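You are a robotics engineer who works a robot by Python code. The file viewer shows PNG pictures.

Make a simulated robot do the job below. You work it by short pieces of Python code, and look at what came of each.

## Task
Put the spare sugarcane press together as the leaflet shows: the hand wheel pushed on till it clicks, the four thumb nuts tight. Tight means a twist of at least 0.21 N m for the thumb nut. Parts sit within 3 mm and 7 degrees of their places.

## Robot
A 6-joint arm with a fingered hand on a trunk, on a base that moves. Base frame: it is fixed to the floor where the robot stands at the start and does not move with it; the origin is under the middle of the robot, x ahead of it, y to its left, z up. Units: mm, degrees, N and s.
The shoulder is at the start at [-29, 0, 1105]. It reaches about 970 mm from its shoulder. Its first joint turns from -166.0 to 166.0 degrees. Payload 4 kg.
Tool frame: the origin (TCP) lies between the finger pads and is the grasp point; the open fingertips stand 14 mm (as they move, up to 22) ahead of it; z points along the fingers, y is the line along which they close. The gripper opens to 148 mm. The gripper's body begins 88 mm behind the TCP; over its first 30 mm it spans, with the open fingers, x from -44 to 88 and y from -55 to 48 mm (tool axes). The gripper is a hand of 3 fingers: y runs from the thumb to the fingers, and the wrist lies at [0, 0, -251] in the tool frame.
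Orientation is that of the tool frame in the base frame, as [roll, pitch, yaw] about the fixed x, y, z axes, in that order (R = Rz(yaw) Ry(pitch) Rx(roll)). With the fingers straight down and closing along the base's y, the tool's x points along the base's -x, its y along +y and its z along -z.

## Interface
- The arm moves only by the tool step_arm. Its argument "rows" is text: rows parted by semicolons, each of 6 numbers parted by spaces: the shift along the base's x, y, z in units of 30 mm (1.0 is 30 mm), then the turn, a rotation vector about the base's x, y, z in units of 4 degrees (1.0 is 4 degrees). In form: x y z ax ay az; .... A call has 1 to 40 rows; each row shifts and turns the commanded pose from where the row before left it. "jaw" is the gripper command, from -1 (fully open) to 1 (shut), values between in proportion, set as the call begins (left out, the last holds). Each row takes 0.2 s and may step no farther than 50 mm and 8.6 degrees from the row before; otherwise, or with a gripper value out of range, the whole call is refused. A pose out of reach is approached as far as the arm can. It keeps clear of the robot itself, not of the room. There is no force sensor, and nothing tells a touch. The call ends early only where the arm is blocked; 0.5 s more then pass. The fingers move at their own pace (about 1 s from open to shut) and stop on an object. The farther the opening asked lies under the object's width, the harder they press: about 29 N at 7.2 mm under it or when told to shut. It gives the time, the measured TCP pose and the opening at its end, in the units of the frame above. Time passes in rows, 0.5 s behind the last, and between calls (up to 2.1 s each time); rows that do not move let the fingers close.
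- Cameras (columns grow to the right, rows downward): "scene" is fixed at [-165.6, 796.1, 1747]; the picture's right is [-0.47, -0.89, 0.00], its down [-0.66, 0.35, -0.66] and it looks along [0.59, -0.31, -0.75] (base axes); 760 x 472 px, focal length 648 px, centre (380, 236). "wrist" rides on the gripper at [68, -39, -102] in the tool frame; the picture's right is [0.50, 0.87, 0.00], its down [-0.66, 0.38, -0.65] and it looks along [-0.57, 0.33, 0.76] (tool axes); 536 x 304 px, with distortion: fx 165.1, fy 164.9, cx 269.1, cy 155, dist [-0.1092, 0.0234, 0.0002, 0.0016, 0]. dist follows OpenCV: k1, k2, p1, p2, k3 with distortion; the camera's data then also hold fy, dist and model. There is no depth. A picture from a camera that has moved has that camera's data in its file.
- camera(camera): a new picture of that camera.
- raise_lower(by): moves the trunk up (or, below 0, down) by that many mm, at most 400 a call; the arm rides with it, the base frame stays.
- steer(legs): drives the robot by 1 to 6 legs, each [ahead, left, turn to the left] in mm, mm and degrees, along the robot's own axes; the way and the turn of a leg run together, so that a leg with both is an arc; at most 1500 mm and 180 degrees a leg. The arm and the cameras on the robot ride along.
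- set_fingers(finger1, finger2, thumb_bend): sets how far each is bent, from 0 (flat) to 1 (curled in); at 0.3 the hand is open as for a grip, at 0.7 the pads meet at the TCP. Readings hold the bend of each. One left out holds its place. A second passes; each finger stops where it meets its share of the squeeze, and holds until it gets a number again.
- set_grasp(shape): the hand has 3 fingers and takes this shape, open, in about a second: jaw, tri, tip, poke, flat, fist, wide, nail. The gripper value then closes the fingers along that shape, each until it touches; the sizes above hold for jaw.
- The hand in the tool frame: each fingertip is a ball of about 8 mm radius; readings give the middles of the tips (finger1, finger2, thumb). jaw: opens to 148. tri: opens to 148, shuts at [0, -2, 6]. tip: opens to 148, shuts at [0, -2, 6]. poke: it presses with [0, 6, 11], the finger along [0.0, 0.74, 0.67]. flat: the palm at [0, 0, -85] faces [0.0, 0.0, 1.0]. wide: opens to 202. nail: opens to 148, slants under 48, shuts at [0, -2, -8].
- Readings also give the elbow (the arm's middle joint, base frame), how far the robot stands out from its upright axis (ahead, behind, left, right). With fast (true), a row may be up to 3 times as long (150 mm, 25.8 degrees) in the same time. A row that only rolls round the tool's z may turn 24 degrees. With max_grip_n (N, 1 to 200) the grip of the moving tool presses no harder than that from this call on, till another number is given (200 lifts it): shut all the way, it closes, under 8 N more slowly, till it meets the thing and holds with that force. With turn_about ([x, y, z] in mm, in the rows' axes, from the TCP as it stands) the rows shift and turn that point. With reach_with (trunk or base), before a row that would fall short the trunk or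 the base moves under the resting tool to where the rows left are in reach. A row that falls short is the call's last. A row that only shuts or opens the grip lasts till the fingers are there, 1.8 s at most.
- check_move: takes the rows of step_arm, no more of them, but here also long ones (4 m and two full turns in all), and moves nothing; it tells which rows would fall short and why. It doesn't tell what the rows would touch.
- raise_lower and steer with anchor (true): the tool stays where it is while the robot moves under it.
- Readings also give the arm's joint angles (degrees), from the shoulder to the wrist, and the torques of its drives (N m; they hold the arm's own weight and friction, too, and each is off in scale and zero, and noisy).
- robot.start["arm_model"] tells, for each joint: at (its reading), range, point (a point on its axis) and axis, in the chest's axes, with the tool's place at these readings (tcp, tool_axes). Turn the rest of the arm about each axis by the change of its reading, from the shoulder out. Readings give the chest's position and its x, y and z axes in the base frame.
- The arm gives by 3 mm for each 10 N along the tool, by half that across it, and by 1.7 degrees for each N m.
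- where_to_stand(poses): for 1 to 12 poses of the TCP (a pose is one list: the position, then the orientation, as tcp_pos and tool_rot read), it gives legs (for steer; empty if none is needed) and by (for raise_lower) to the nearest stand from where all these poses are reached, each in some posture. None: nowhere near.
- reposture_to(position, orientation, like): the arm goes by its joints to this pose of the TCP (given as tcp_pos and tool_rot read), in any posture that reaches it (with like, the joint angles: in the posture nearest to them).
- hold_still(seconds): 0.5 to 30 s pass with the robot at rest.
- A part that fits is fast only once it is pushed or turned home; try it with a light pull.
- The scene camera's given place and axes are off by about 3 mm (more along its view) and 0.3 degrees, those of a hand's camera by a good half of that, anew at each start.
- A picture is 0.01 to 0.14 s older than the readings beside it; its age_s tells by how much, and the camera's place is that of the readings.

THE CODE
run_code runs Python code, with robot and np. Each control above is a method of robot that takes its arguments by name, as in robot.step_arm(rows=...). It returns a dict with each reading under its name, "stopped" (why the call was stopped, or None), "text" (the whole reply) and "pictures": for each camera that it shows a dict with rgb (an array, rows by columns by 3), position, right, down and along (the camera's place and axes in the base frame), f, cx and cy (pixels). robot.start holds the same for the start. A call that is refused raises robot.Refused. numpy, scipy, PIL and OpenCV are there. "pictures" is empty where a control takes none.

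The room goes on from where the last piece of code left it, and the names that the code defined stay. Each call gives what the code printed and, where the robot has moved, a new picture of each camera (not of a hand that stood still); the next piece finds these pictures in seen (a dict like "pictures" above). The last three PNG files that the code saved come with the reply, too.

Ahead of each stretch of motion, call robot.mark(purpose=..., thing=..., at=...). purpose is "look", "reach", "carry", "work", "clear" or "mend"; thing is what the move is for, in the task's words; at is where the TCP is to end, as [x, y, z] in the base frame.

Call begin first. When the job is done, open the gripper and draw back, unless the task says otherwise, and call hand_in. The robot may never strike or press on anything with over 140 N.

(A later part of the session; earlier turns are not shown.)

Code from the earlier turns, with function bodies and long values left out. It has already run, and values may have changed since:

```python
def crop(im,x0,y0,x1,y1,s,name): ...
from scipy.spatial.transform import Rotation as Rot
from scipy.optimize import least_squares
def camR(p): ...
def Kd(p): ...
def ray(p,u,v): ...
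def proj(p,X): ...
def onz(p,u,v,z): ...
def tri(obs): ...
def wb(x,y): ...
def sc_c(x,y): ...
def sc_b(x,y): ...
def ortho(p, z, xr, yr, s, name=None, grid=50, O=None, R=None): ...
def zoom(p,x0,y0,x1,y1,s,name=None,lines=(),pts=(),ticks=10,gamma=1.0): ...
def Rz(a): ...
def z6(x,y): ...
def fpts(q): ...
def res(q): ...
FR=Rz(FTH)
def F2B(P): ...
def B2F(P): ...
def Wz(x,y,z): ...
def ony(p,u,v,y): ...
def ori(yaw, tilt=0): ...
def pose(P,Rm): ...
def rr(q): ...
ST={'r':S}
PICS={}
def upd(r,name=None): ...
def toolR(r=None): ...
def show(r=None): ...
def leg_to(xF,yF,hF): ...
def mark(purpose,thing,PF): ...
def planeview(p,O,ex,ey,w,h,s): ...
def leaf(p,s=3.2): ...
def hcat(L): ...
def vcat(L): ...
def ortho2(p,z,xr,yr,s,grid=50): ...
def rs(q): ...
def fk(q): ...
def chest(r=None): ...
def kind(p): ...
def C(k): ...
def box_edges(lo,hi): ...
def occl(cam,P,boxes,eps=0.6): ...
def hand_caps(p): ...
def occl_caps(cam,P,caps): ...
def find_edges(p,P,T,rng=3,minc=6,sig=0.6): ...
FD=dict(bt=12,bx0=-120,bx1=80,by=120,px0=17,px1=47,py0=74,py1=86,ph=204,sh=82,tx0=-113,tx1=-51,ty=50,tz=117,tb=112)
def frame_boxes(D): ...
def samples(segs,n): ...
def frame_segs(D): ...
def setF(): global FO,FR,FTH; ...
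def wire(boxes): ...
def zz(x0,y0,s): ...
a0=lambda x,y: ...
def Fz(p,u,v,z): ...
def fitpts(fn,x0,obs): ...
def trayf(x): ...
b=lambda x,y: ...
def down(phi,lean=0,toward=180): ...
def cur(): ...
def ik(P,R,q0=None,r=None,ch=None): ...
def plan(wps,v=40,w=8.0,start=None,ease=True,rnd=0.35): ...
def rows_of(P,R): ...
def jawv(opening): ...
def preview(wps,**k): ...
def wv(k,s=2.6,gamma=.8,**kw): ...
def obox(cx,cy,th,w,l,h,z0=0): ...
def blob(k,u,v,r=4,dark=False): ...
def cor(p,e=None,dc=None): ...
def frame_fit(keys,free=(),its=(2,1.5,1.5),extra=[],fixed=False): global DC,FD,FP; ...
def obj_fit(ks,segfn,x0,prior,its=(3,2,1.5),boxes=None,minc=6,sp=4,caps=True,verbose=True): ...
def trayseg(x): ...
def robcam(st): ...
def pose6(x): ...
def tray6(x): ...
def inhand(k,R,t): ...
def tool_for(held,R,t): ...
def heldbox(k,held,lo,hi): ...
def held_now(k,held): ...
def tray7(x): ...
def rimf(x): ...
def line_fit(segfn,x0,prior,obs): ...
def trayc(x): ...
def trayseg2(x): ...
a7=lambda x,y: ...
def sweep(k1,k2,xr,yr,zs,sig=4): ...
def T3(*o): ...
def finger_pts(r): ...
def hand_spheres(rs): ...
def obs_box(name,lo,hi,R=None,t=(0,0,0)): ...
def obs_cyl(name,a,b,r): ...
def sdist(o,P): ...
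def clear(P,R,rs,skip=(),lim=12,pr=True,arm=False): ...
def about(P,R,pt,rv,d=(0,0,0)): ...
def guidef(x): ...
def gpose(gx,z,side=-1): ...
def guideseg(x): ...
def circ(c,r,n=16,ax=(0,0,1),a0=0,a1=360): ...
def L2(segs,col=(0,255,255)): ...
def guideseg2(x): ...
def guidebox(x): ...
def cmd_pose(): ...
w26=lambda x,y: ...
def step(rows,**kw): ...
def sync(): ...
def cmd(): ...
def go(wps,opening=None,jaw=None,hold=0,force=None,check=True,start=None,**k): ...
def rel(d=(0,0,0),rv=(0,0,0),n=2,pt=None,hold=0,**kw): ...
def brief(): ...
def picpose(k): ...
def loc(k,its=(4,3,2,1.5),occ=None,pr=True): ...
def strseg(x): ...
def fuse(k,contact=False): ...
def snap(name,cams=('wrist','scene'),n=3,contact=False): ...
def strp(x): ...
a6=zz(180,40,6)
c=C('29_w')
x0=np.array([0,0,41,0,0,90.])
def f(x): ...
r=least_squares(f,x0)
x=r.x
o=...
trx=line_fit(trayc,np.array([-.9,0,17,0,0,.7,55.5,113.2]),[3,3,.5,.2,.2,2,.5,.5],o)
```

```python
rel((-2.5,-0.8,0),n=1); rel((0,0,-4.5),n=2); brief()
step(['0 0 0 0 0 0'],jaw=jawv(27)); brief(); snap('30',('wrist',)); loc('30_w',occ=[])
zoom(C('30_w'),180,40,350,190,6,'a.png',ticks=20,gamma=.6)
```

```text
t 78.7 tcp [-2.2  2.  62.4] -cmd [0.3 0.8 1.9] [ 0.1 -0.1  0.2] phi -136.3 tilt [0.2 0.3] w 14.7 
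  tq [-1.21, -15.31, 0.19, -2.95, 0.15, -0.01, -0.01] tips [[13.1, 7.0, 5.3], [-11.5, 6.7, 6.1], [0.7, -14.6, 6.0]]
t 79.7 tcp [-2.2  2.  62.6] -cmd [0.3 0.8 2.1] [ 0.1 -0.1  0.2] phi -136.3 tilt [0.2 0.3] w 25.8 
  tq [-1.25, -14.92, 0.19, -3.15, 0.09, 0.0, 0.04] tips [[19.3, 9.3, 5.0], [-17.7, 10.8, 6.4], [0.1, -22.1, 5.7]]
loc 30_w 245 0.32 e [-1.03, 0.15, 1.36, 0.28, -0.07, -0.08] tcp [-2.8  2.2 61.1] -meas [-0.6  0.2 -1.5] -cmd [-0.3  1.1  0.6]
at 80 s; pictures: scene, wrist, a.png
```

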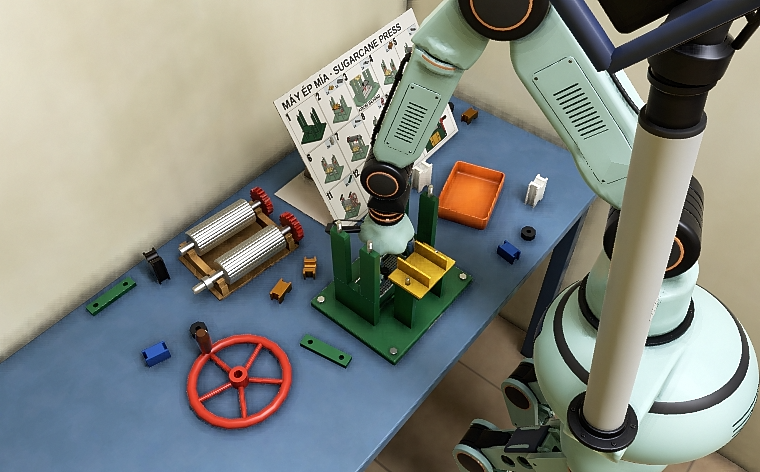

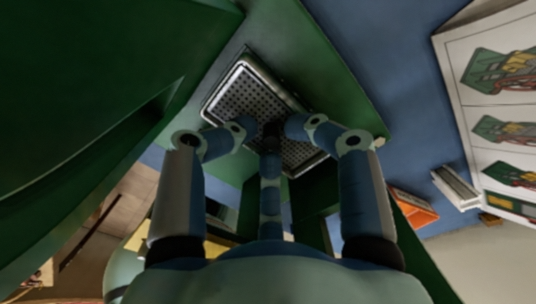

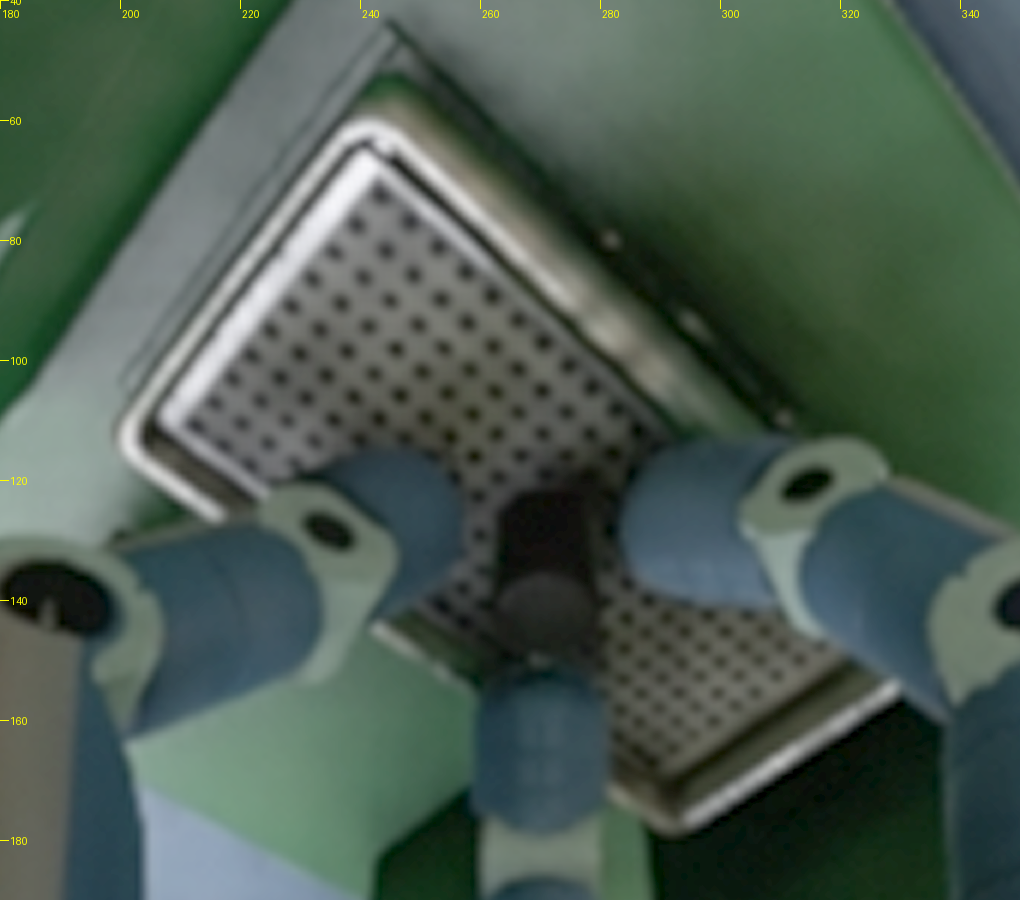

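```python
def hseg(x,groove=0,vert=True,bottom=False):
    """x: pose6, Lf, Lb, W, Wn, H ; local x = along the slot's width"""
    R,t=pose6(x); Lf,Lb,W,Wn,H=x[6:11]; a,b,w,n=Lf/2,Lb/2,W/2,Wn/2; Sg=[]
    for z in ([H,0] if bottom else [H]):
        for s in(1,-1):
            for u in(1,-1):
                Sg+=[((s*a,u*w,z),(s*(groove if z==H else 0)+s*1e-3,u*w,z)),((s*a,u*w,z),(s*a,u*n,z)),((s*a,u*n,z),(s*b,u*n,z))]
            Sg+=[((s*b,n,z),(s*b,-n,z))]
    if vert:
        for s in(1,-1):
            for u in(1,-1): Sg+=[((s*a,u*w,0),(s*a,u*w,H)),((s*a,u*n,0),(s*a,u*n,H))]
    return [(R@np.array(p)+t,R@np.array(q)+t) for p,q in Sg]
def hbox(x):
    R,t=pose6(x); Lf,Lb,W,Wn,H=x[6:11]
    return [([((-Lb/2,-W/2,0),(Lb/2,W/2,H)),((-Lf/2,Wn/2,0),(Lf/2,W/2,H)),((-Lf/2,-W/2,0),(Lf/2,-Wn/2,H))],R,t)]
for k in('16_w','17_w','18_w'):
    bR=obj_fit([k],lambda x:hseg(x,vert=False),np.array([165.5,-522.5,0,0,0,90,42,30,22,14,20]),[3,3,.01,.01,.01,4,2,2,2,2,.01],its=(3,2,1.5),sp=1.5)
hcat([zoom(C('17_w'),315,0,410,85,7,lines=L2(hseg(obj_fit(['17_w'],lambda x:hseg(x,vert=False),bR,[3,3,.01,.01,.01,4,2,2,2,2,.01],its=(2,1.5),sp=1.5))),gamma=.7),zoom(C('3_w'),150,25,200,90,9,gamma=.7)]).save('a.png')
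mark('clear','strainer',(0,2,110))
P0,R0=cmd()
go([(P0+[0,0,28],R0,12),(P0+[3,0,50],R0,20),(P0+[18,0,100],R0)],rnd=.1); brief(); snap('31')
loc('31_w')
print('knob top',T3(('31_w',*blob('31_w',262,106,4)),('31_s',384,268.5)))
hcat([zoom(C('31_w'),190,40,350,160,4,ticks=20,gamma=.7),zoom(C('31_s'),345,235,420,315,6,gamma=.6)]).save('b.png')
```

```text
fit [ 166.1  -521.89   -0.     -0.      0.     89.27   40.87   30.87   22.63   14.72   20.  ] [(94, 0.05)]
fit [ 165.   -523.02    0.     -0.     -0.     89.22   40.72   30.71   22.54   14.88   20.  ] [(94, 0.04)]
fit [ 165.24 -521.81   -0.     -0.      0.     89.2    40.6    30.67   22.55   14.69   20.  ] [(94, 0.04)]
fit [ 165.   -523.02    0.     -0.      0.     89.21   40.71   30.71   22.54   14.88   20.  ] [(90, 0.04)]
t 81.6 tcp [ 16.2   2.  161.7] -cmd [0.7 0.8 1.2] [ 0.2 -0.1  0.2] phi -136.3 tilt [0.2 0.4] w 26.5 
  tq [-1.24, -12.68, 0.23, -4.68, 0.03, -0.07, 0.06] tips [[19.3, 9.3, 5.0], [-17.7, 10.8, 6.4], [0.1, -22.1, 5.7]]
loc 31_w 365 0.27 e [-1.23, 1.02, 0.28, 0.19, -0.01, 0.02] tcp [ 15.7   2.  163. ] -meas [-0.5 -0.   1.3] -cmd [0.2 0.8 2.5]
knob top (array([-0.6,  3.9, 60.2]), array([ 0.4,  1. , -0.6,  0.4]))
at 82 s; pictures: scene, wrist, a.png, b.png
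```

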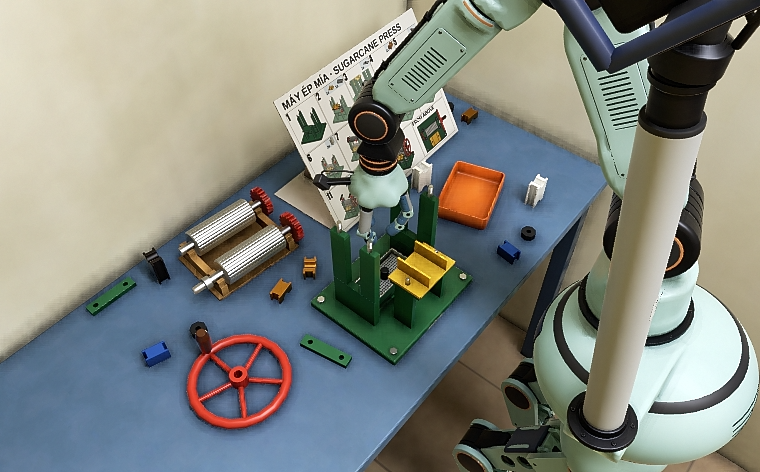

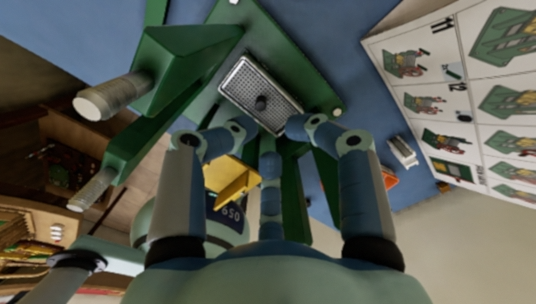

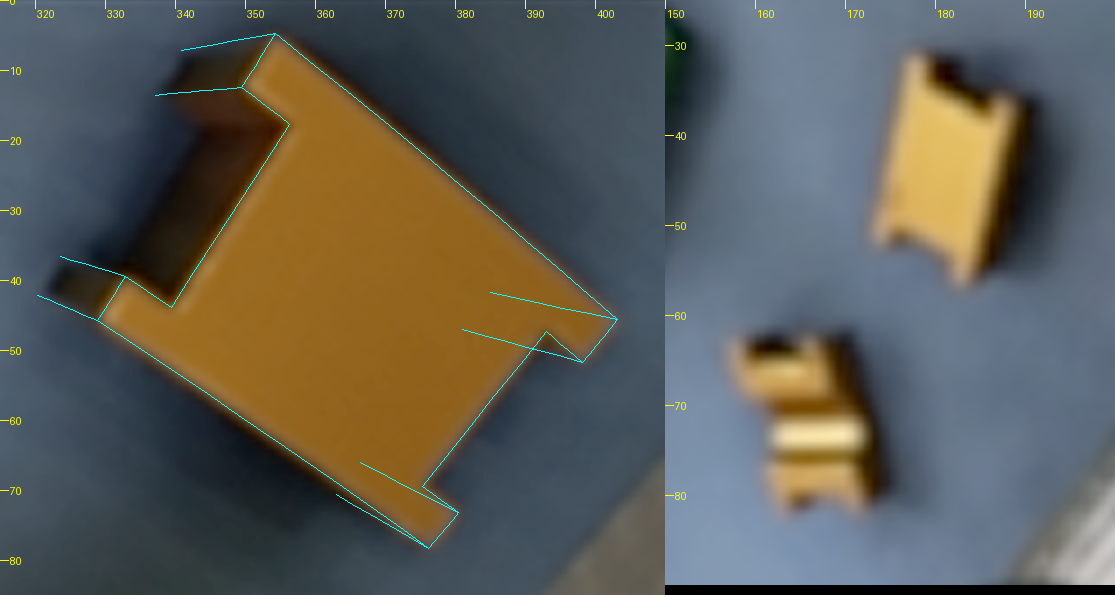

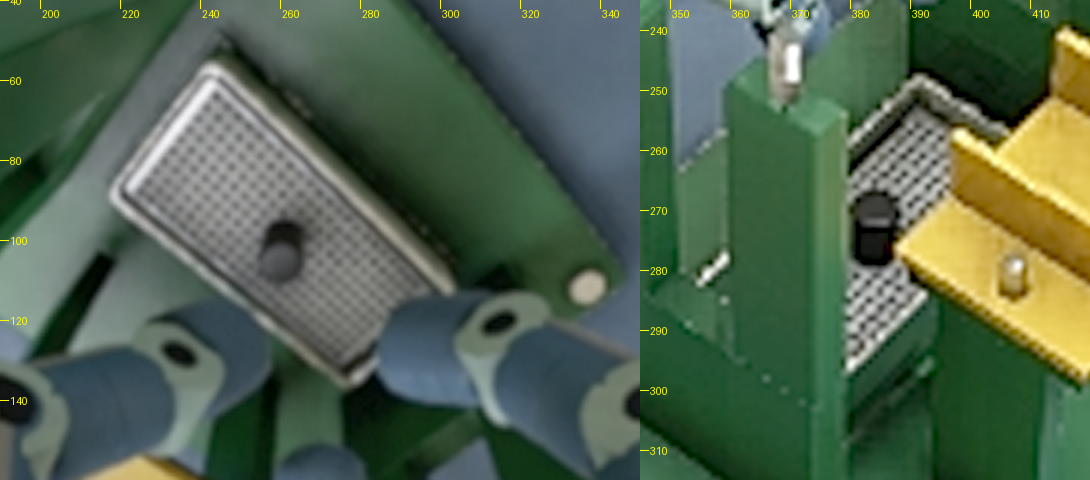

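```python
print('knob top',T3(('31_w',260.3,105.6),('31_s',384,270)))
obs_cyl('knob',(0,1,36),(0,1,60),7)
Pc=np.array([Fz(C('3_w'),*uv,18) for uv in[(157.3,62.5),(167,61.8),(172,81.5),(163,82.3)]]); print(Pc)
th=np.degrees(np.arctan2(*((Pc[2]+Pc[3]-Pc[0]-Pc[1])[[1,0]]))); print(th)
b1=obj_fit(['3_w','0_s','6_w'],lambda x:hseg(x,7.5),np.r_[Pc.mean(0)[:2],0,0,0,th,41.3,31.2,23,15,18],[3,3,.01,.01,.01,6,.1,.1,.1,.1,3],its=(2,1.5),sp=2,boxes=hbox)
bR=obj_fit(['16_w','17_w','0_s','1_w'],hseg,np.r_[165.5,-522.5,0,0,0,89.2,41.3,31.2,23,15,18],[3,3,.01,.01,.01,6,1,1,1,1,3],its=(2,1.5),sp=2,boxes=hbox)
hcat([zoom(C('3_w'),150,50,185,90,12,gamma=.7,lines=L2(hseg(b1,7.5))),zoom(C('0_s'),260,245,330,310,8,gamma=.7,lines=L2(hseg(b1,7.5)))]).save('a.png')
```

```text
knob top (array([-1.3,  2.3, 56.4]), array([-0.1, -0.4,  0.2, -0.2]))
[[115.7  71.3  18. ]
 [132.2  86.2  18. ]
 [157.9  53.7  18. ]
 [141.8  38.4  18. ]]
-51.6955537106936
fit [136.85  61.04  -0.     0.     0.   -49.67  41.19  31.2   22.92  14.99  17.17] [(107, 0.3), (101, 0.15), (91, 0.77)]
fit [ 165.95 -523.74   -0.     -0.     -0.     89.59   41.8    31.8    23.3    16.16   14.89] [(123, 0.82), (96, 0.42), (116, 0.36), (101, 1.05)]
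at 82 s; pictures: a.png
```

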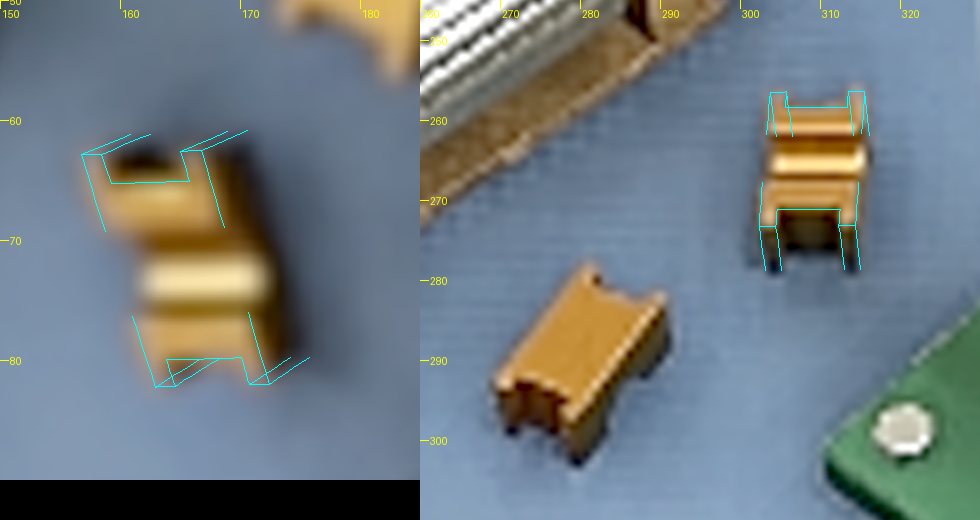

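```python
def hgrasp(b,flip=0,z=15.5,off=11.5):
    psi=b[5]+180*flip; R=down(psi-150); return np.array([b[0],b[1],z])+off*R[:,1],R
obs_box('cradle',(-80,-100,0),(80,100,45),Rz(-4),(288,115,0)); obs_cyl('rollU',(228,185,45),(222,45,45),31); obs_cyl('gearU',(219,22,45),(218,8,45),38)
Pg,Rg=hgrasp(b1); print(Pg,ik(Pg,Rg))
wps=[((70,15,175),down(-150)),((Pg[0],Pg[1],110),down(-193)),((Pg[0],Pg[1],70),Rg,20)]
clear(*plan(wps,start=cmd()),37,arm=True,lim=25); preview(wps); clear(Pg,Rg,37,lim=25)
```

```text
[128.1  53.6  15.5] (array([-18.8,  44. ,   0. ,  97.6,  -5.5,  30.3, 163.3]), 6.184430418639975e-13)
clear: [('postLB', -3.0, 'thp', 2), ('studLB', 0.3, 'thp', 2), ('postLF', 13.1, 'thp', 0), ('postRF', 23.8, 'f2p', 0)]
12 rows; qmin [-19.2  14.1   0.   98.9  -4.8  33.7  97.6] qmax [-17.7  37.6   0.  123.7  -4.1  40.4 162.7] end [-19.1  37.6   0.   98.9  -4.8  35.5 162.7] err 0.0
clear: [('table', 0.0, 'f1d', 0), ('base', 3.7, 'f2d', 0), ('rollU', 11.6, 'thp', 0), ('wallL', 16.6, 'f2p', 0), ('postLB', 23.2, 'f2p', 0)]
at 82 s; pictures: none, as the robot has not moved
```

```python
wps=[((85,-5,170),down(-150)),((Pg[0],Pg[1],110),down(-193)),((Pg[0],Pg[1],62),Rg,20)]
clear(*plan(wps,start=cmd()),37,arm=True,lim=25)
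mark('reach','lower bearing block',Pg)
go(wps,opening=58); brief(); snap('32',('wrist',))
b1=obj_fit(['32_w','3_w','0_s'],lambda x:hseg(x,7.5),b1,[3,3,.01,.01,.01,6,1,1,1,1,3],its=(3,2,1.5),sp=2,boxes=hbox)
zoom(C('32_w'),180,40,360,200,5.5,'a.png',gamma=.7,lines=L2(hseg(b1,7.5)),ticks=20)
```

```text
clear: [('postLB', 5.9, 'thp', 1), ('postLF', 13.1, 'thp', 0), ('studLB', 13.4, 'thp', 2), ('wallL', 23.7, 'f2p', 12), ('postRF', 23.8, 'f2p', 0)]
t 84.4 tcp [129.5  56.3  61.9] -cmd [ 1.5  2.7 -0.1] [ 0.   0.1 -0.1] phi 160.2 tilt [-0.1  0. ] w 56.9 
  tq [-1.51, -19.96, 0.27, -5.37, 0.07, 0.03, -0.01] tips [[31.6, 19.2, 5.1], [-32.1, 20.0, 6.1], [-0.2, -36.8, 6.7]]
fit [136.84  61.25  -0.    -0.    -0.   -49.14  39.41  30.63  22.67  15.48  17.86] [(65, 0.95), (98, 0.27), (92, 0.17)]
at 84 s; pictures: scene, wrist, a.png
```

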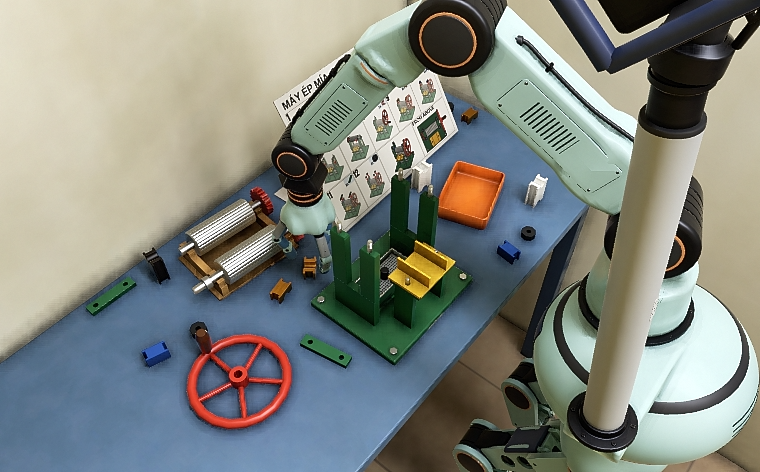

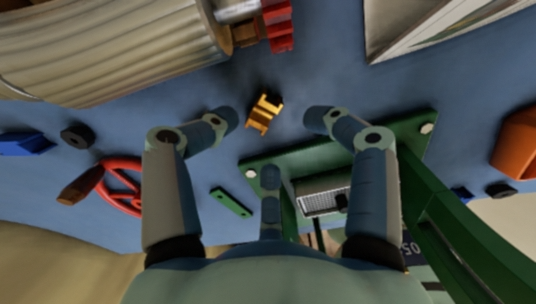

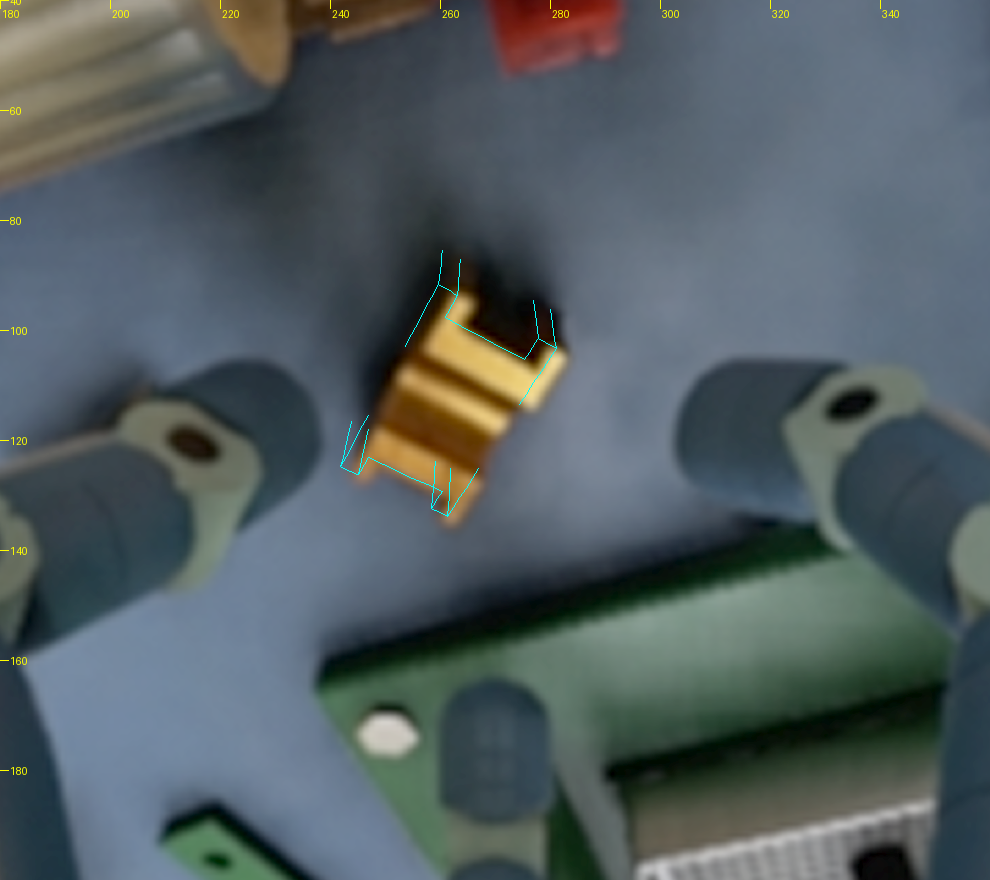

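```python
loc('32_w')
HB=[41.3,31.2,23,15,17.3]
b1=obj_fit(['32_w'],lambda x:hseg(x,7.5,vert=False),np.r_[135.5,59.5,0,0,0,-49.5,HB],[3,3,.01,.01,.01,6,.5,.5,.5,.5,.3],its=(4,3,2,1.5),sp=1.5,boxes=hbox)
zoom(C('32_w'),220,70,310,150,8,'a.png',gamma=.7,lines=L2(hseg(b1,7.5))+wire(frame_boxes(FD)[:1]),ticks=20)
def moveto(k,P,R=None):
    """commanded pose that brings the tool, as seen in picture k, to P"""
    Pv,Rv=picpose(k); Pk,Rk=B2F(PICS[k]['cmd'][0]),FR.T@PICS[k]['cmd'][1]
    return np.array(P)-Pv+Pk,(None if R is None else R@Rv.T@Rk)
Pg,Rg=hgrasp(b1); Pc,Rc=moveto('32_w',Pg,Rg); print(Pg,Pc)
```

```text
loc 32_w 270 0.27 e [-0.75, -0.72, 0.66, -0.13, 0.11, -0.0] tcp [129.9  56.2  60.1] -meas [ 0.4 -0.1 -1.9] -cmd [ 1.8  2.6 -1.9]
fit [136.3   60.65  -0.     0.    -0.   -50.14  40.35  30.16  21.9   15.27  17.08] [(70, 0.1)]
[127.5  53.3  15.5] [125.6  50.7  17.4]
at 84 s; pictures: a.png
```

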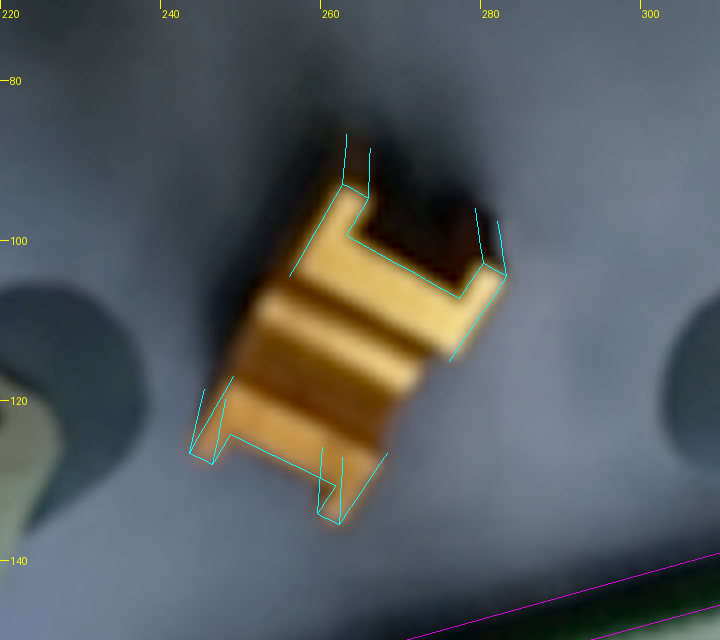

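```python
HB=[40.6,30.4,22.1,15.3,16.8]
go([((Pc[0],Pc[1],40),Rc),(Pc,Rc,14)],v=20); brief()
step(['0 0 0 0 0 0'],jaw=1,max_grip_n=12); brief(); snap('33',('wrist',)); loc('33_w')
b1g=obj_fit(['33_w'],lambda x:hseg(x,9.5,vert=False),np.r_[b1[:6],HB],[3,3,.3,1,1,6,.1,.1,.1,.1,.1],its=(4,3,2,1.5),sp=1.2,boxes=hbox)
zoom(C('33_w'),200,80,340,200,7,'a.png',gamma=.7,lines=L2(hseg(b1g,9.5)),ticks=20)
```

```text
t 85.7 tcp [127.4  50.3  19. ] -cmd [ 1.7 -0.4  1.6] [-0.   0.1  0.5] phi 160.4 tilt [-0.1  0. ] w 56.6 
  tq [-1.32, -18.7, 0.15, -3.82, 0.18, 0.32, -0.03] tips [[31.6, 19.2, 5.1], [-31.3, 18.1, 5.5], [-0.2, -36.8, 6.7]]
t 87.6 tcp [126.9  50.3  18.3] -cmd [ 1.3 -0.4  0.9] [-0.   0.1  0.5] phi 160.4 tilt [-0.1  0. ] w 23.7 
  tq [-1.45, -19.95, 0.12, -4.81, 0.09, -0.01, 0.03] tips [[12.2, 6.2, 2.8], [-15.8, 11.3, 5.6], [-0.3, -16.8, 5.1]]
loc 33_w 165 0.27 e [0.01, -0.93, -0.47, -0.04, -0.05, -0.03] tcp [127.6  51.   17.8] -meas [ 0.7  0.8 -0.5] -cmd [2.  0.3 0.4]
fit [138.46  60.87  -0.01  -0.13   0.03 -53.7   40.6   30.4   22.11  15.29  16.8 ] [(14, 0.54)]
at 88 s; pictures: scene, wrist, a.png
```

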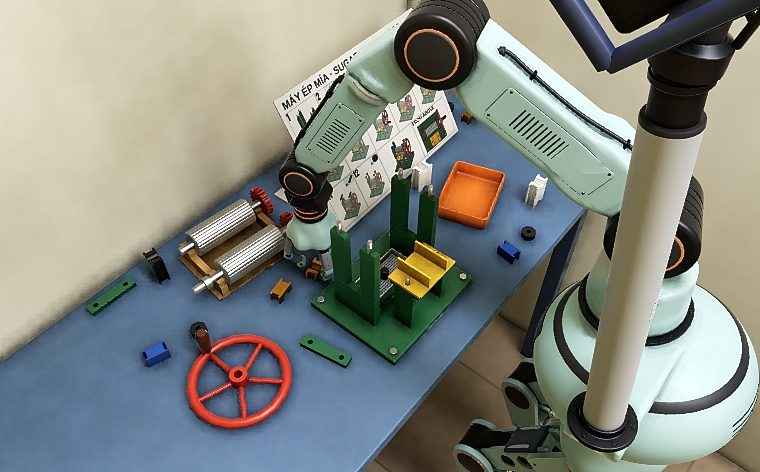

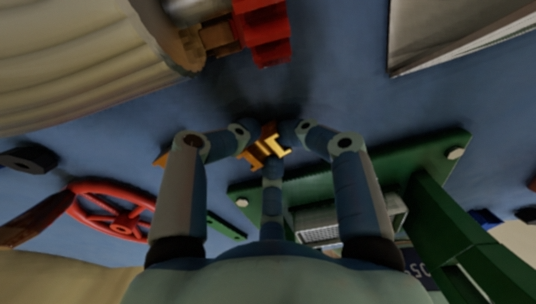

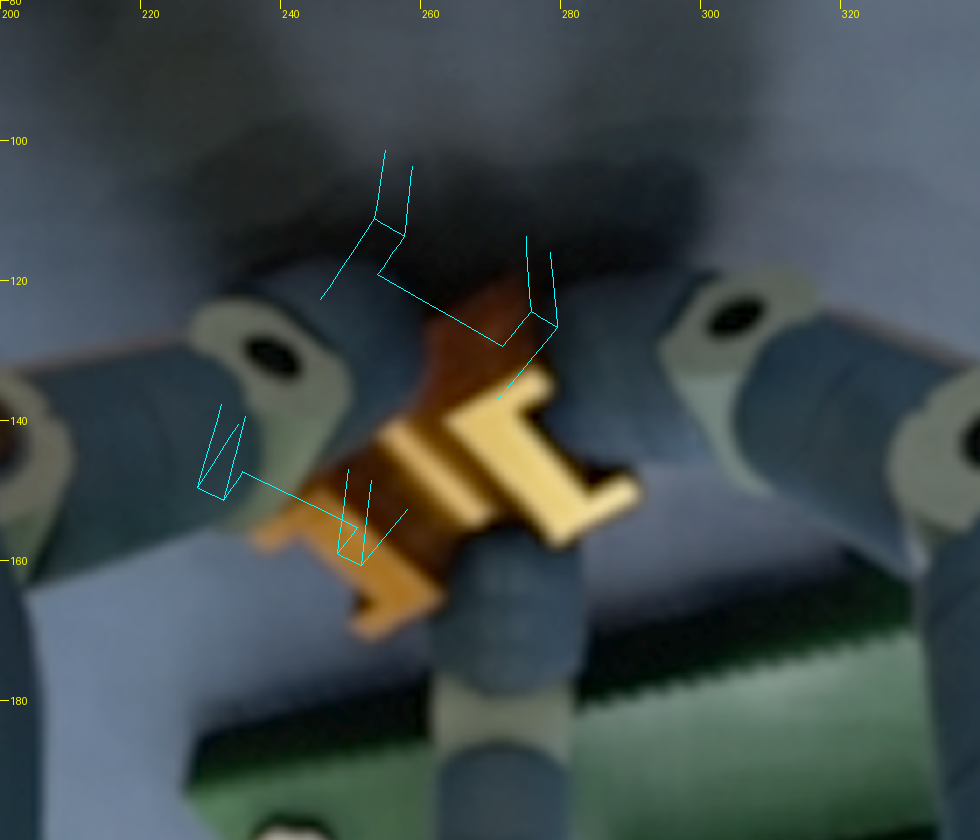

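```python
def hcorners(x):
    R,t=pose6(x); Lf,Lb,W,Wn,H=HB; a,b,w,n=Lf/2,Lb/2,W/2,Wn/2
    return np.array([[a,w,H],[a,-w,H],[-a,-w,H],[-a,w,H],[b,n,H],[b,-n,H],[-b,-n,H],[-b,n,H]])@R.T+t
a7=zz(200,80,7); c=C('33_w')
def ptfit(c,fn,x0,prior,obs):
    def f(x):
        P=proj(c,F2B(fn(x))); return np.r_[np.concatenate([(P[i]-uv)/.4 for i,uv in obs]),(x-x0)/prior]
    r=least_squares(f,x0); print('fit',r.x,(r.fun[:2*len(obs)]*.4).round(1)); return r.x
x=ptfit(c,hcorners,np.array([130,52,0,0,0,-80.]),[9,9,5,10,10,20],[(0,a7(538,365)),(1,a7(645,497)),(2,a7(370,642)),(3,a7(248,535)),(4,a7(518,413)),(5,a7(588,503)),(6,a7(375,597)),(7,a7(300,528))])
print(ST['r']['bend'])
```

```text
fit [123.9  57.5   2.3   1.1  -0.7 -75. ] [ 0.1  0.3 -0.2  0.2 -0.7 -0.8  0.  -0.5 -0.3 -0.3  0.3 -0.5  0.8  1.2 -0.   0.4]
[0.68, 0.64, 0.64]
at 88 s; pictures: none, as the robot has not moved
```

```python
def bend(r): return round(float(0.3+(82-r)/185),3)
def fingers(pair=None,thumb=None,f1=None,f2=None):
    kw={}
    if pair is not None: kw['finger1']=kw['finger2']=bend(pair)
    if f1 is not None: kw['finger1']=bend(f1)
    if f2 is not None: kw['finger2']=bend(f2)
    if thumb is not None: kw['thumb_bend']=bend(thumb)
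    return upd(robot.set_fingers(**kw))
mark('mend','lower bearing block',(135,50,15))
P0,R0=cmd(); R1=Rz(35)@R0
go([(P0+[4,2,3],Rz(15)@R0),(P0+[10,4,-1.5],R1)],v=5); brief()
fingers(pair=28,thumb=39); brief()
go([(cmd()[0]+[0,0,26],R1)],v=14); snap('34',('wrist',)); loc('34_w')
b1=obj_fit(['34_w'],lambda x:hseg(x,9.5,vert=False),np.r_[131,58.5,0,0,0,-40,HB],[5,5,.01,.01,.01,10,.1,.1,.1,.1,.1],its=(5,4,3,2,1.5),sp=1.2,boxes=hbox,caps=False)
zoom(C('34_w'),200,70,340,190,7,'a.png',gamma=.7,lines=L2(hseg(b1,9.5)),ticks=20)
```

```text
t 89.4 tcp [135.2  54.   17.6] -cmd [-0.5 -0.7  1.7] [-0.1  0.1 -0. ] phi -165.1 tilt [-0.1 -0.2] w 22.8 
  tq [-1.43, -18.83, 0.23, -4.57, 0.12, 0.09, -0.01] tips [[10.9, 7.6, 3.0], [-18.4, 9.4, 5.8], [-0.7, -18.7, 5.6]]
t 90.6 tcp [135.1  53.8  17.5] -cmd [-0.5 -0.9  1.6] [-0.2 -0.  -0.1] phi -165.2 tilt [-0.1 -0.2] w 46.2 
  tq [-1.44, -19.79, 0.16, -4.2, 0.19, -0.12, -0.01] tips [[24.2, 14.6, 4.3], [-24.7, 14.1, 5.5], [0.4, -41.5, 5.8]]
loc 34_w 72 0.4 e [0.0, -0.49, 0.17, -0.03, 0.01, -0.02] tcp [137.9  56.4  42. ] -meas [ 2.6  0.3 -0.7] -cmd [2.2 1.7 0. ]
fit [129.94  60.35  -0.    -0.    -0.   -44.25  40.6   30.36  22.1   15.31  16.79] [(80, 0.08)]
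at 92 s; pictures: scene, wrist, a.png
```

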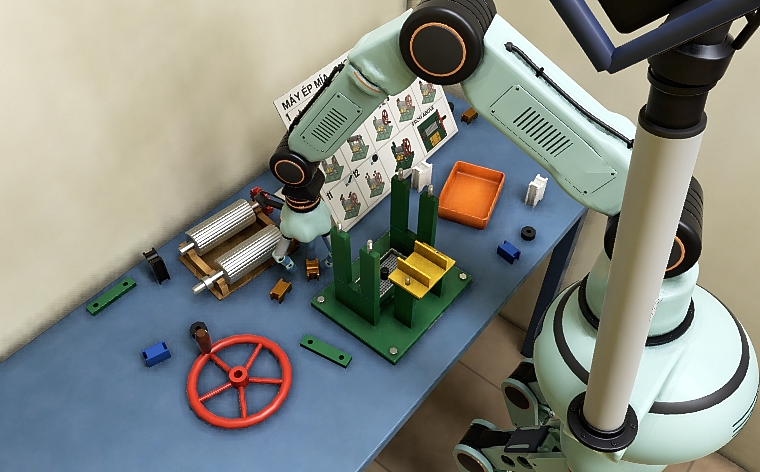

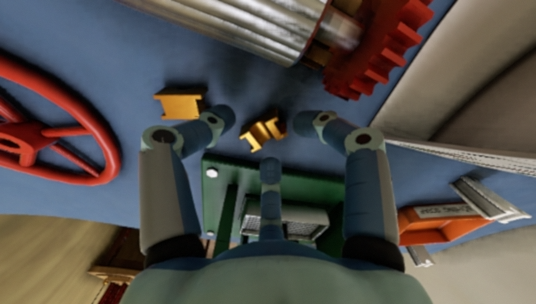

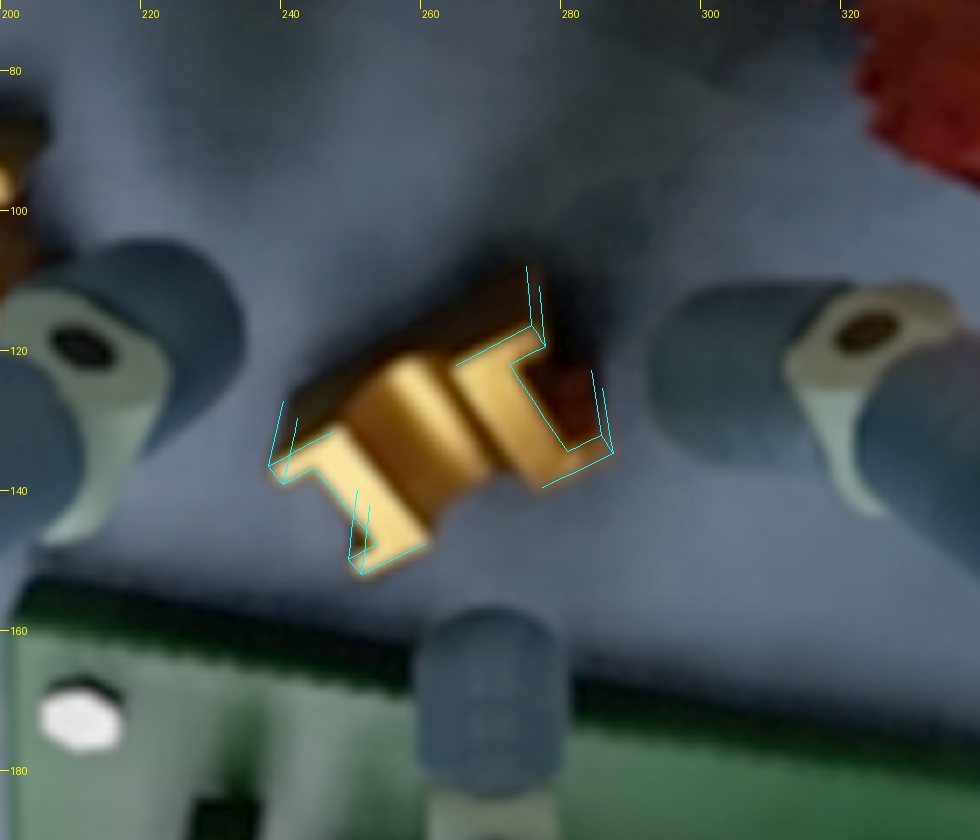

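```python
Pg,Rg=hgrasp(b1,z=15); Pc,Rc=moveto('34_w',Pg,Rg); Pc[2]=14.2; print(Pc)
go([(Pc+[0,0,22],Rc),(Pc,Rc,8)],v=15,rnd=.1); brief()
fingers(pair=10.5,thumb=26.5); brief(); print(ST['r']['bend']); snap('35',('wrist',)); loc('35_w')
b1g=obj_fit(['35_w'],lambda x:hseg(x,9.5,vert=False),np.r_[b1[:6],HB],[3,3,1,1,1,6,.1,.1,.1,.1,.1],its=(4,3,2,1.5),sp=1.2,boxes=hbox,caps=False)
zoom(C('35_w'),200,80,340,200,7,'a.png',gamma=.7,lines=L2(hseg(b1g,9.5)),ticks=20)
```

```text
[119.7  50.4  14.2]
t 93.9 tcp [121.9  50.9  16.4] -cmd [2.2 0.5 2.2] [ 0.  -0.2  0.1] phi 165.9 tilt [0.2 0.2] w 43.8 
  tq [-2.64, -15.46, 0.16, -1.48, 0.3, 0.49, 0.01] tips [[24.2, 14.6, 4.3], [-23.3, 13.2, 5.0], [0.1, -38.7, 5.3]]
t 95.0 tcp [120.5  51.2  17.1] -cmd [0.8 0.8 2.9] [-0.1 -0.2  0.2] phi 166.0 tilt [0.2 0.1] w 30.6 
  tq [-1.06, -14.54, 0.12, -2.73, 0.24, -0.13, 0.05] tips [[23.9, 13.4, 7.6], [-19.0, 12.7, 6.6], [0.2, -26.3, 6.1]]
[0.59, 0.62, 0.61]
loc 35_w 166 0.34 e [-0.37, -0.93, 1.1, -0.16, 0.17, 0.04] tcp [122.2  52.3  16.8] -meas [ 1.7  1.  -0.3] -cmd [2.5 1.9 2.6]
fit [126.96  59.85   0.27  -0.03   0.11 -45.63  40.59  30.42  22.09  15.31  16.8 ] [(61, 0.15)]
at 95 s; pictures: scene, wrist, a.png
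```

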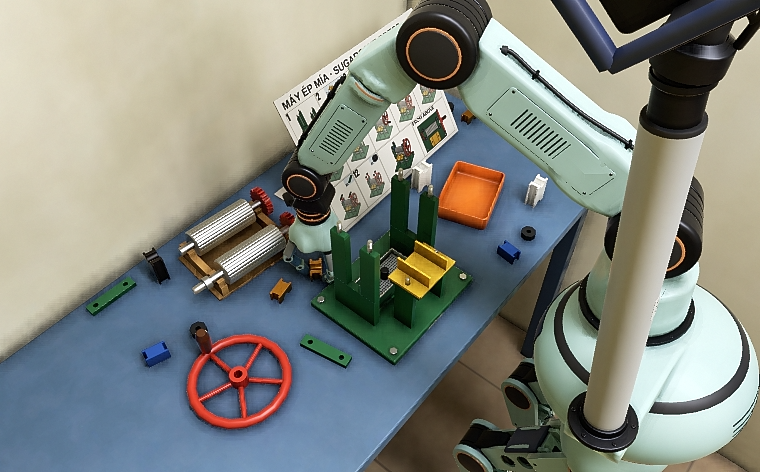

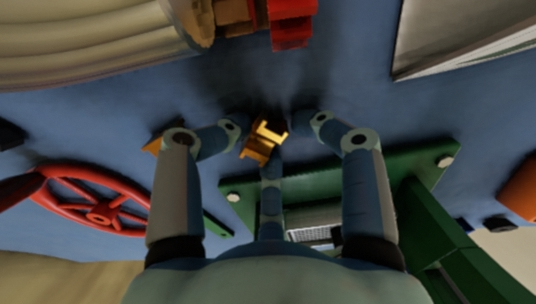

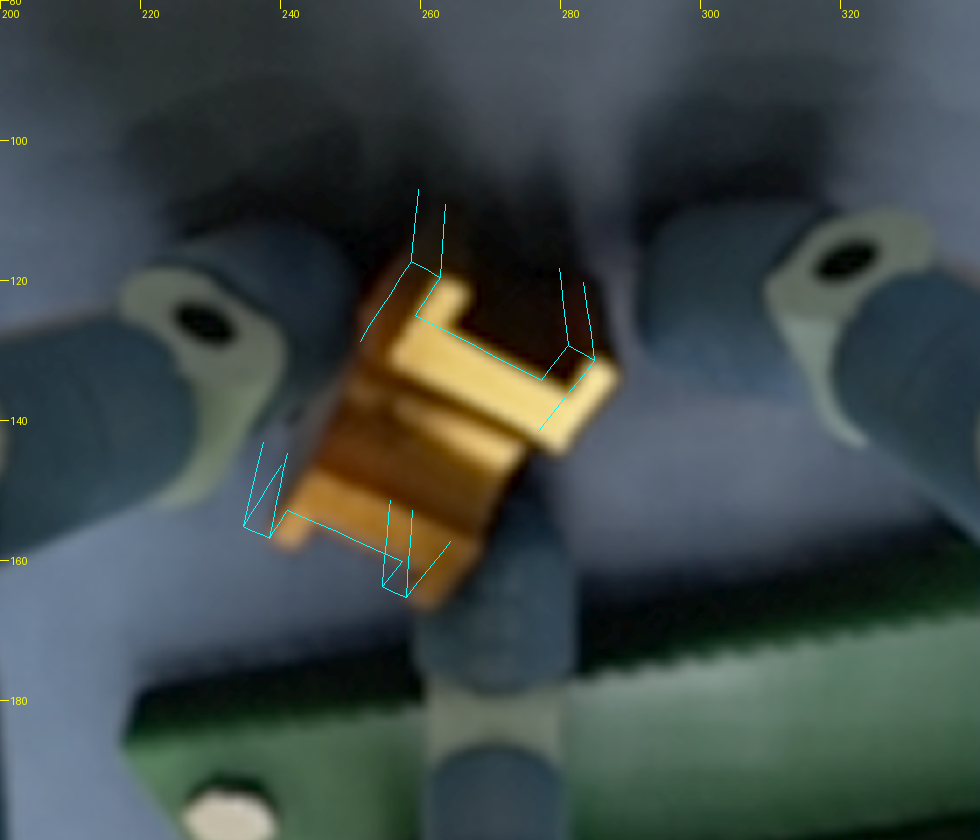

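```python
b1g=obj_fit(['35_w'],lambda x:hseg(x,9.5,vert=False),np.r_[126,56.5,0,0,0,-45,HB],[3,3,.3,.3,.3,6,.1,.1,.1,.1,.1],its=(2,1.5),sp=1.2,boxes=hbox,caps=False)
Pv,Rv=picpose('35_w'); print('block in tool',Rv.T@(b1g[:3]-Pv))
rel((0,0,3.2),n=1); brief()
fingers(pair=25,thumb=37)
Pg,Rg=hgrasp(b1g,z=Pv[2],off=12); d=Pg-Pv; print(d)
rel((d[0],d[1],0),n=2); brief()
fingers(pair=10,thumb=26.5); brief(); print(ST['r']['bend']); snap('36',('wrist',)); loc('36_w')
zoom(C('36_w'),200,80,340,200,7,'a.png',gamma=.7,ticks=20)
```

```text
fit [124.43  57.59   0.07  -0.04   0.21 -45.5   40.6   30.44  22.07  15.32  16.81] [(80, 0.13)]
block in tool [-2.1 -5.4 16.7]
t 95.3 tcp [120.6  51.   17.5] -cmd [1.  0.7 0.1] [-0.3 -0.   0.2] phi 166.0 tilt [ 0.1 -0.1] w 30.8 
  tq [-1.25, -18.3, 0.17, -3.64, 0.25, 0.03, 0.01] tips [[23.9, 13.4, 7.6], [-19.0, 12.7, 6.6], [0.2, -26.3, 6.1]]
[-6.3 -3.1  0. ]
t 97.5 tcp [116.5  48.2  19.7] -cmd [3.2 0.9 2.3] [ 0.  -0.2  0.1] phi 165.9 tilt [0.2 0.2] w 40.7 
  tq [-1.96, -17.26, 0.16, -1.73, 0.04, 1.09, 0.0] tips [[23.4, 13.3, 5.6], [-19.1, 11.3, 5.9], [0.3, -36.0, 6.0]]
t 98.8 tcp [115.3  47.1  19.6] -cmd [ 1.9 -0.2  2.2] [-0.4 -0.3 -0.1] phi 165.7 tilt [ 0.4 -0.2] w 24.8 
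  tq [-2.43, -16.34, 0.13, -3.32, 0.51, -0.18, 0.01] tips [[16.8, 9.5, 7.5], [-14.2, 8.6, 7.8], [-0.1, -27.1, 4.9]]
[0.64, 0.65, 0.58]
loc 36_w 156 0.24 e [-1.0, -0.22, -0.38, -0.02, 0.08, -0.11] tcp [116.1  47.8  19.5] -meas [ 0.8  0.8 -0.2] -cmd [2.7 0.5 2.1]
at 99 s; pictures: scene, wrist, a.png
```

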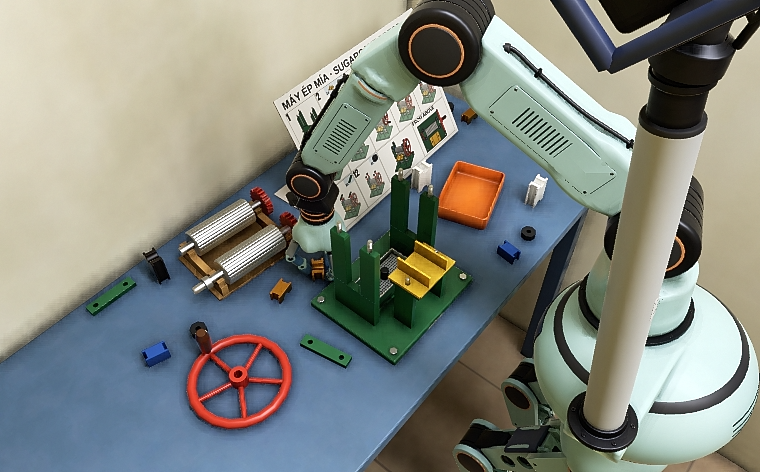

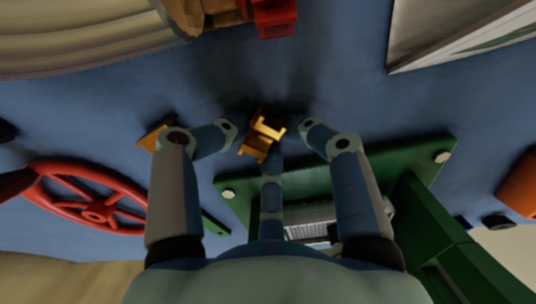

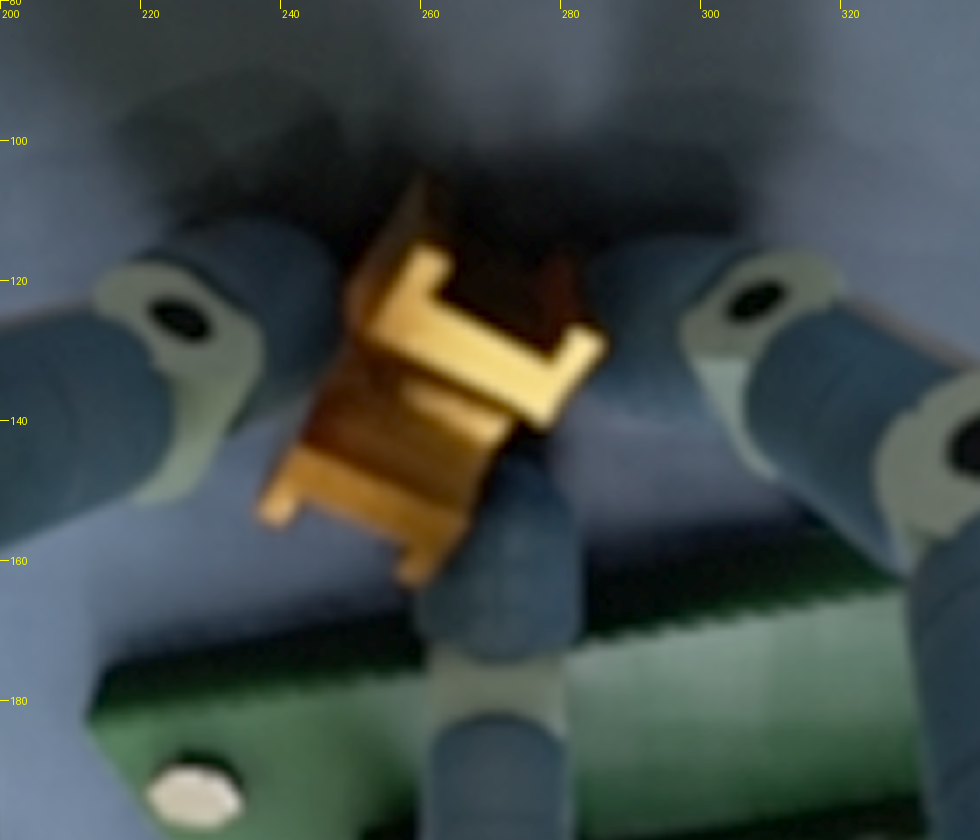

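```python
def tipcirc(k,rad=8):
    c=C(k); P,R=picpose(k); o=[]
    for t in PICS[k]['tips']:
        X=P+R@t; d=X-B2F(c['position']); o.append((F2B(circ(X,rad,24,d)),(255,255,0)))
    return o
hcat([zoom(C(k),205,90,335,200,5,gamma=.55,ticks=20,lines=tipcirc(k)) for k in('34_w','36_w')]).save('a.png')
print([(k,PICS[k]['tips'].tolist()) for k in('34_w','36_w')])
print(T3(('34_w',*blob('34_w',211.7,172.7,9)),('36_w',*blob('36_w',227.8,193.5,10)),('6_w',111,82.3),('3_w',139.6,30.2),('9_w',137.3,88.3)))
b1g=obj_fit(['36_w'],lambda x:hseg(x,9.5,vert=False),np.r_[124,56.5,0,0,0,-45,HB],[3,3,3,2,2,6,.1,.1,.1,.1,.1],its=(4,3,2,1.5),sp=1.2,boxes=hbox,caps=False)
```

```text
[('34_w', [[24.2, 14.6, 4.3], [-24.7, 14.1, 5.5], [0.4, -40.0, 5.5]]), ('36_w', [[16.8, 9.5, 7.5], [-14.2, 8.6, 7.8], [-0.1, -27.1, 4.9]])]
(array([ 64.9, 106.3,  17.8]), array([-0.7,  0.5,  0.1, -0.7,  0.5,  0.5, -0.5, -0.3,  0.6,  0. ]))
fit [123.98  56.36   1.65  -0.17   0.05 -44.89  40.6   30.41  22.13  15.25  16.8 ] [(61, 0.16)]
at 99 s; pictures: a.png
```

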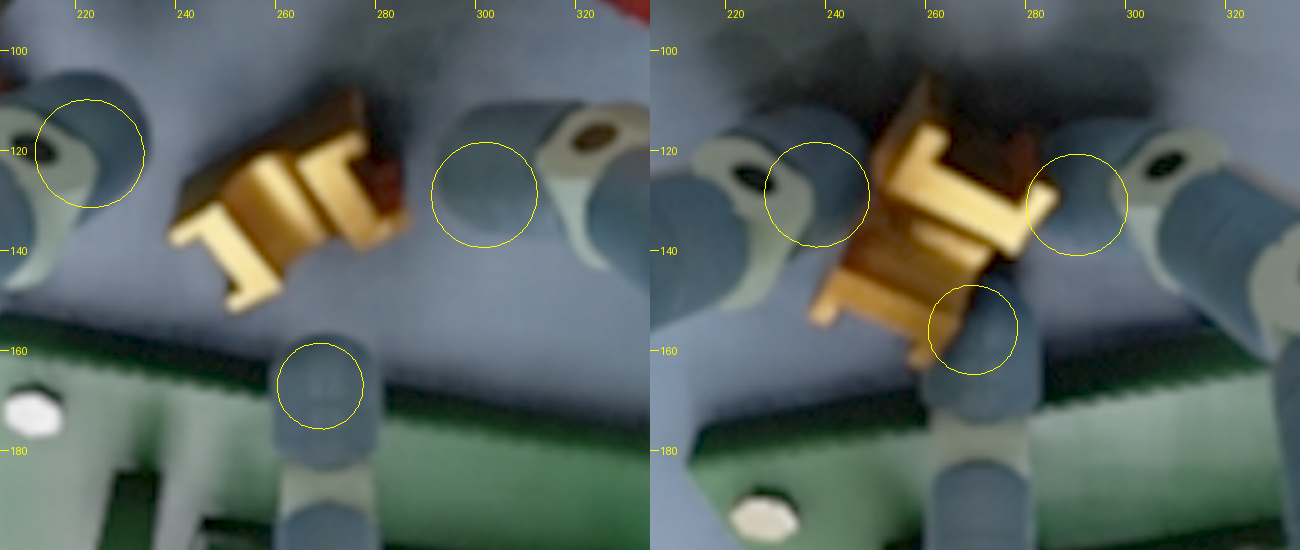

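```python
mark('carry','lower bearing block',(0,68,160))
rel((3,0,25),n=3); brief(); print(ST['r']['bend']); snap('37',('wrist',)); loc('37_w')
b1g=obj_fit(['37_w'],lambda x:hseg(x,9.5,vert=False),np.r_[b1g[:6]+[3,0,22,0,0,0],HB],[3,3,3,3,3,6,.1,.1,.1,.1,.1],its=(4,3,2,1.5),sp=1.2,boxes=hbox,caps=False)
held=inhand('37_w',*pose6(b1g)); print(held[1],Rot.from_matrix(held[0]).as_euler('xyz',degrees=True))
zoom(C('37_w'),200,80,340,200,6,'a.png',gamma=.7,ticks=20,lines=L2(hseg(b1g,9.5)))
```

```text
t 99.8 tcp [117.4  47.9  43.2] -cmd [1.  0.6 0.8] [-0.2 -0.1  0.3] phi 166.1 tilt [0.1 0. ] w 22.8 
  tq [-1.13, -19.46, 0.18, -5.14, 0.16, 0.07, -0.01] tips [[13.8, 9.0, 9.1], [-12.9, 9.0, 8.6], [-0.4, -26.5, 7.3]]
[0.64, 0.65, 0.62]
loc 37_w 198 0.23 e [0.53, -0.56, 0.19, -0.14, -0.11, -0.03] tcp [118.2  48.7  42.9] -meas [ 0.8  0.7 -0.3] -cmd [1.8 1.3 0.5]
fit [125.91  56.48  23.31  -2.77  -0.09 -45.21  40.6   30.39  22.1   15.3   16.8 ] [(67, 0.32)]
[  0.1 -11.   19.6] [177.1  -0.1   1.3]
at 100 s; pictures: scene, wrist, a.png
```

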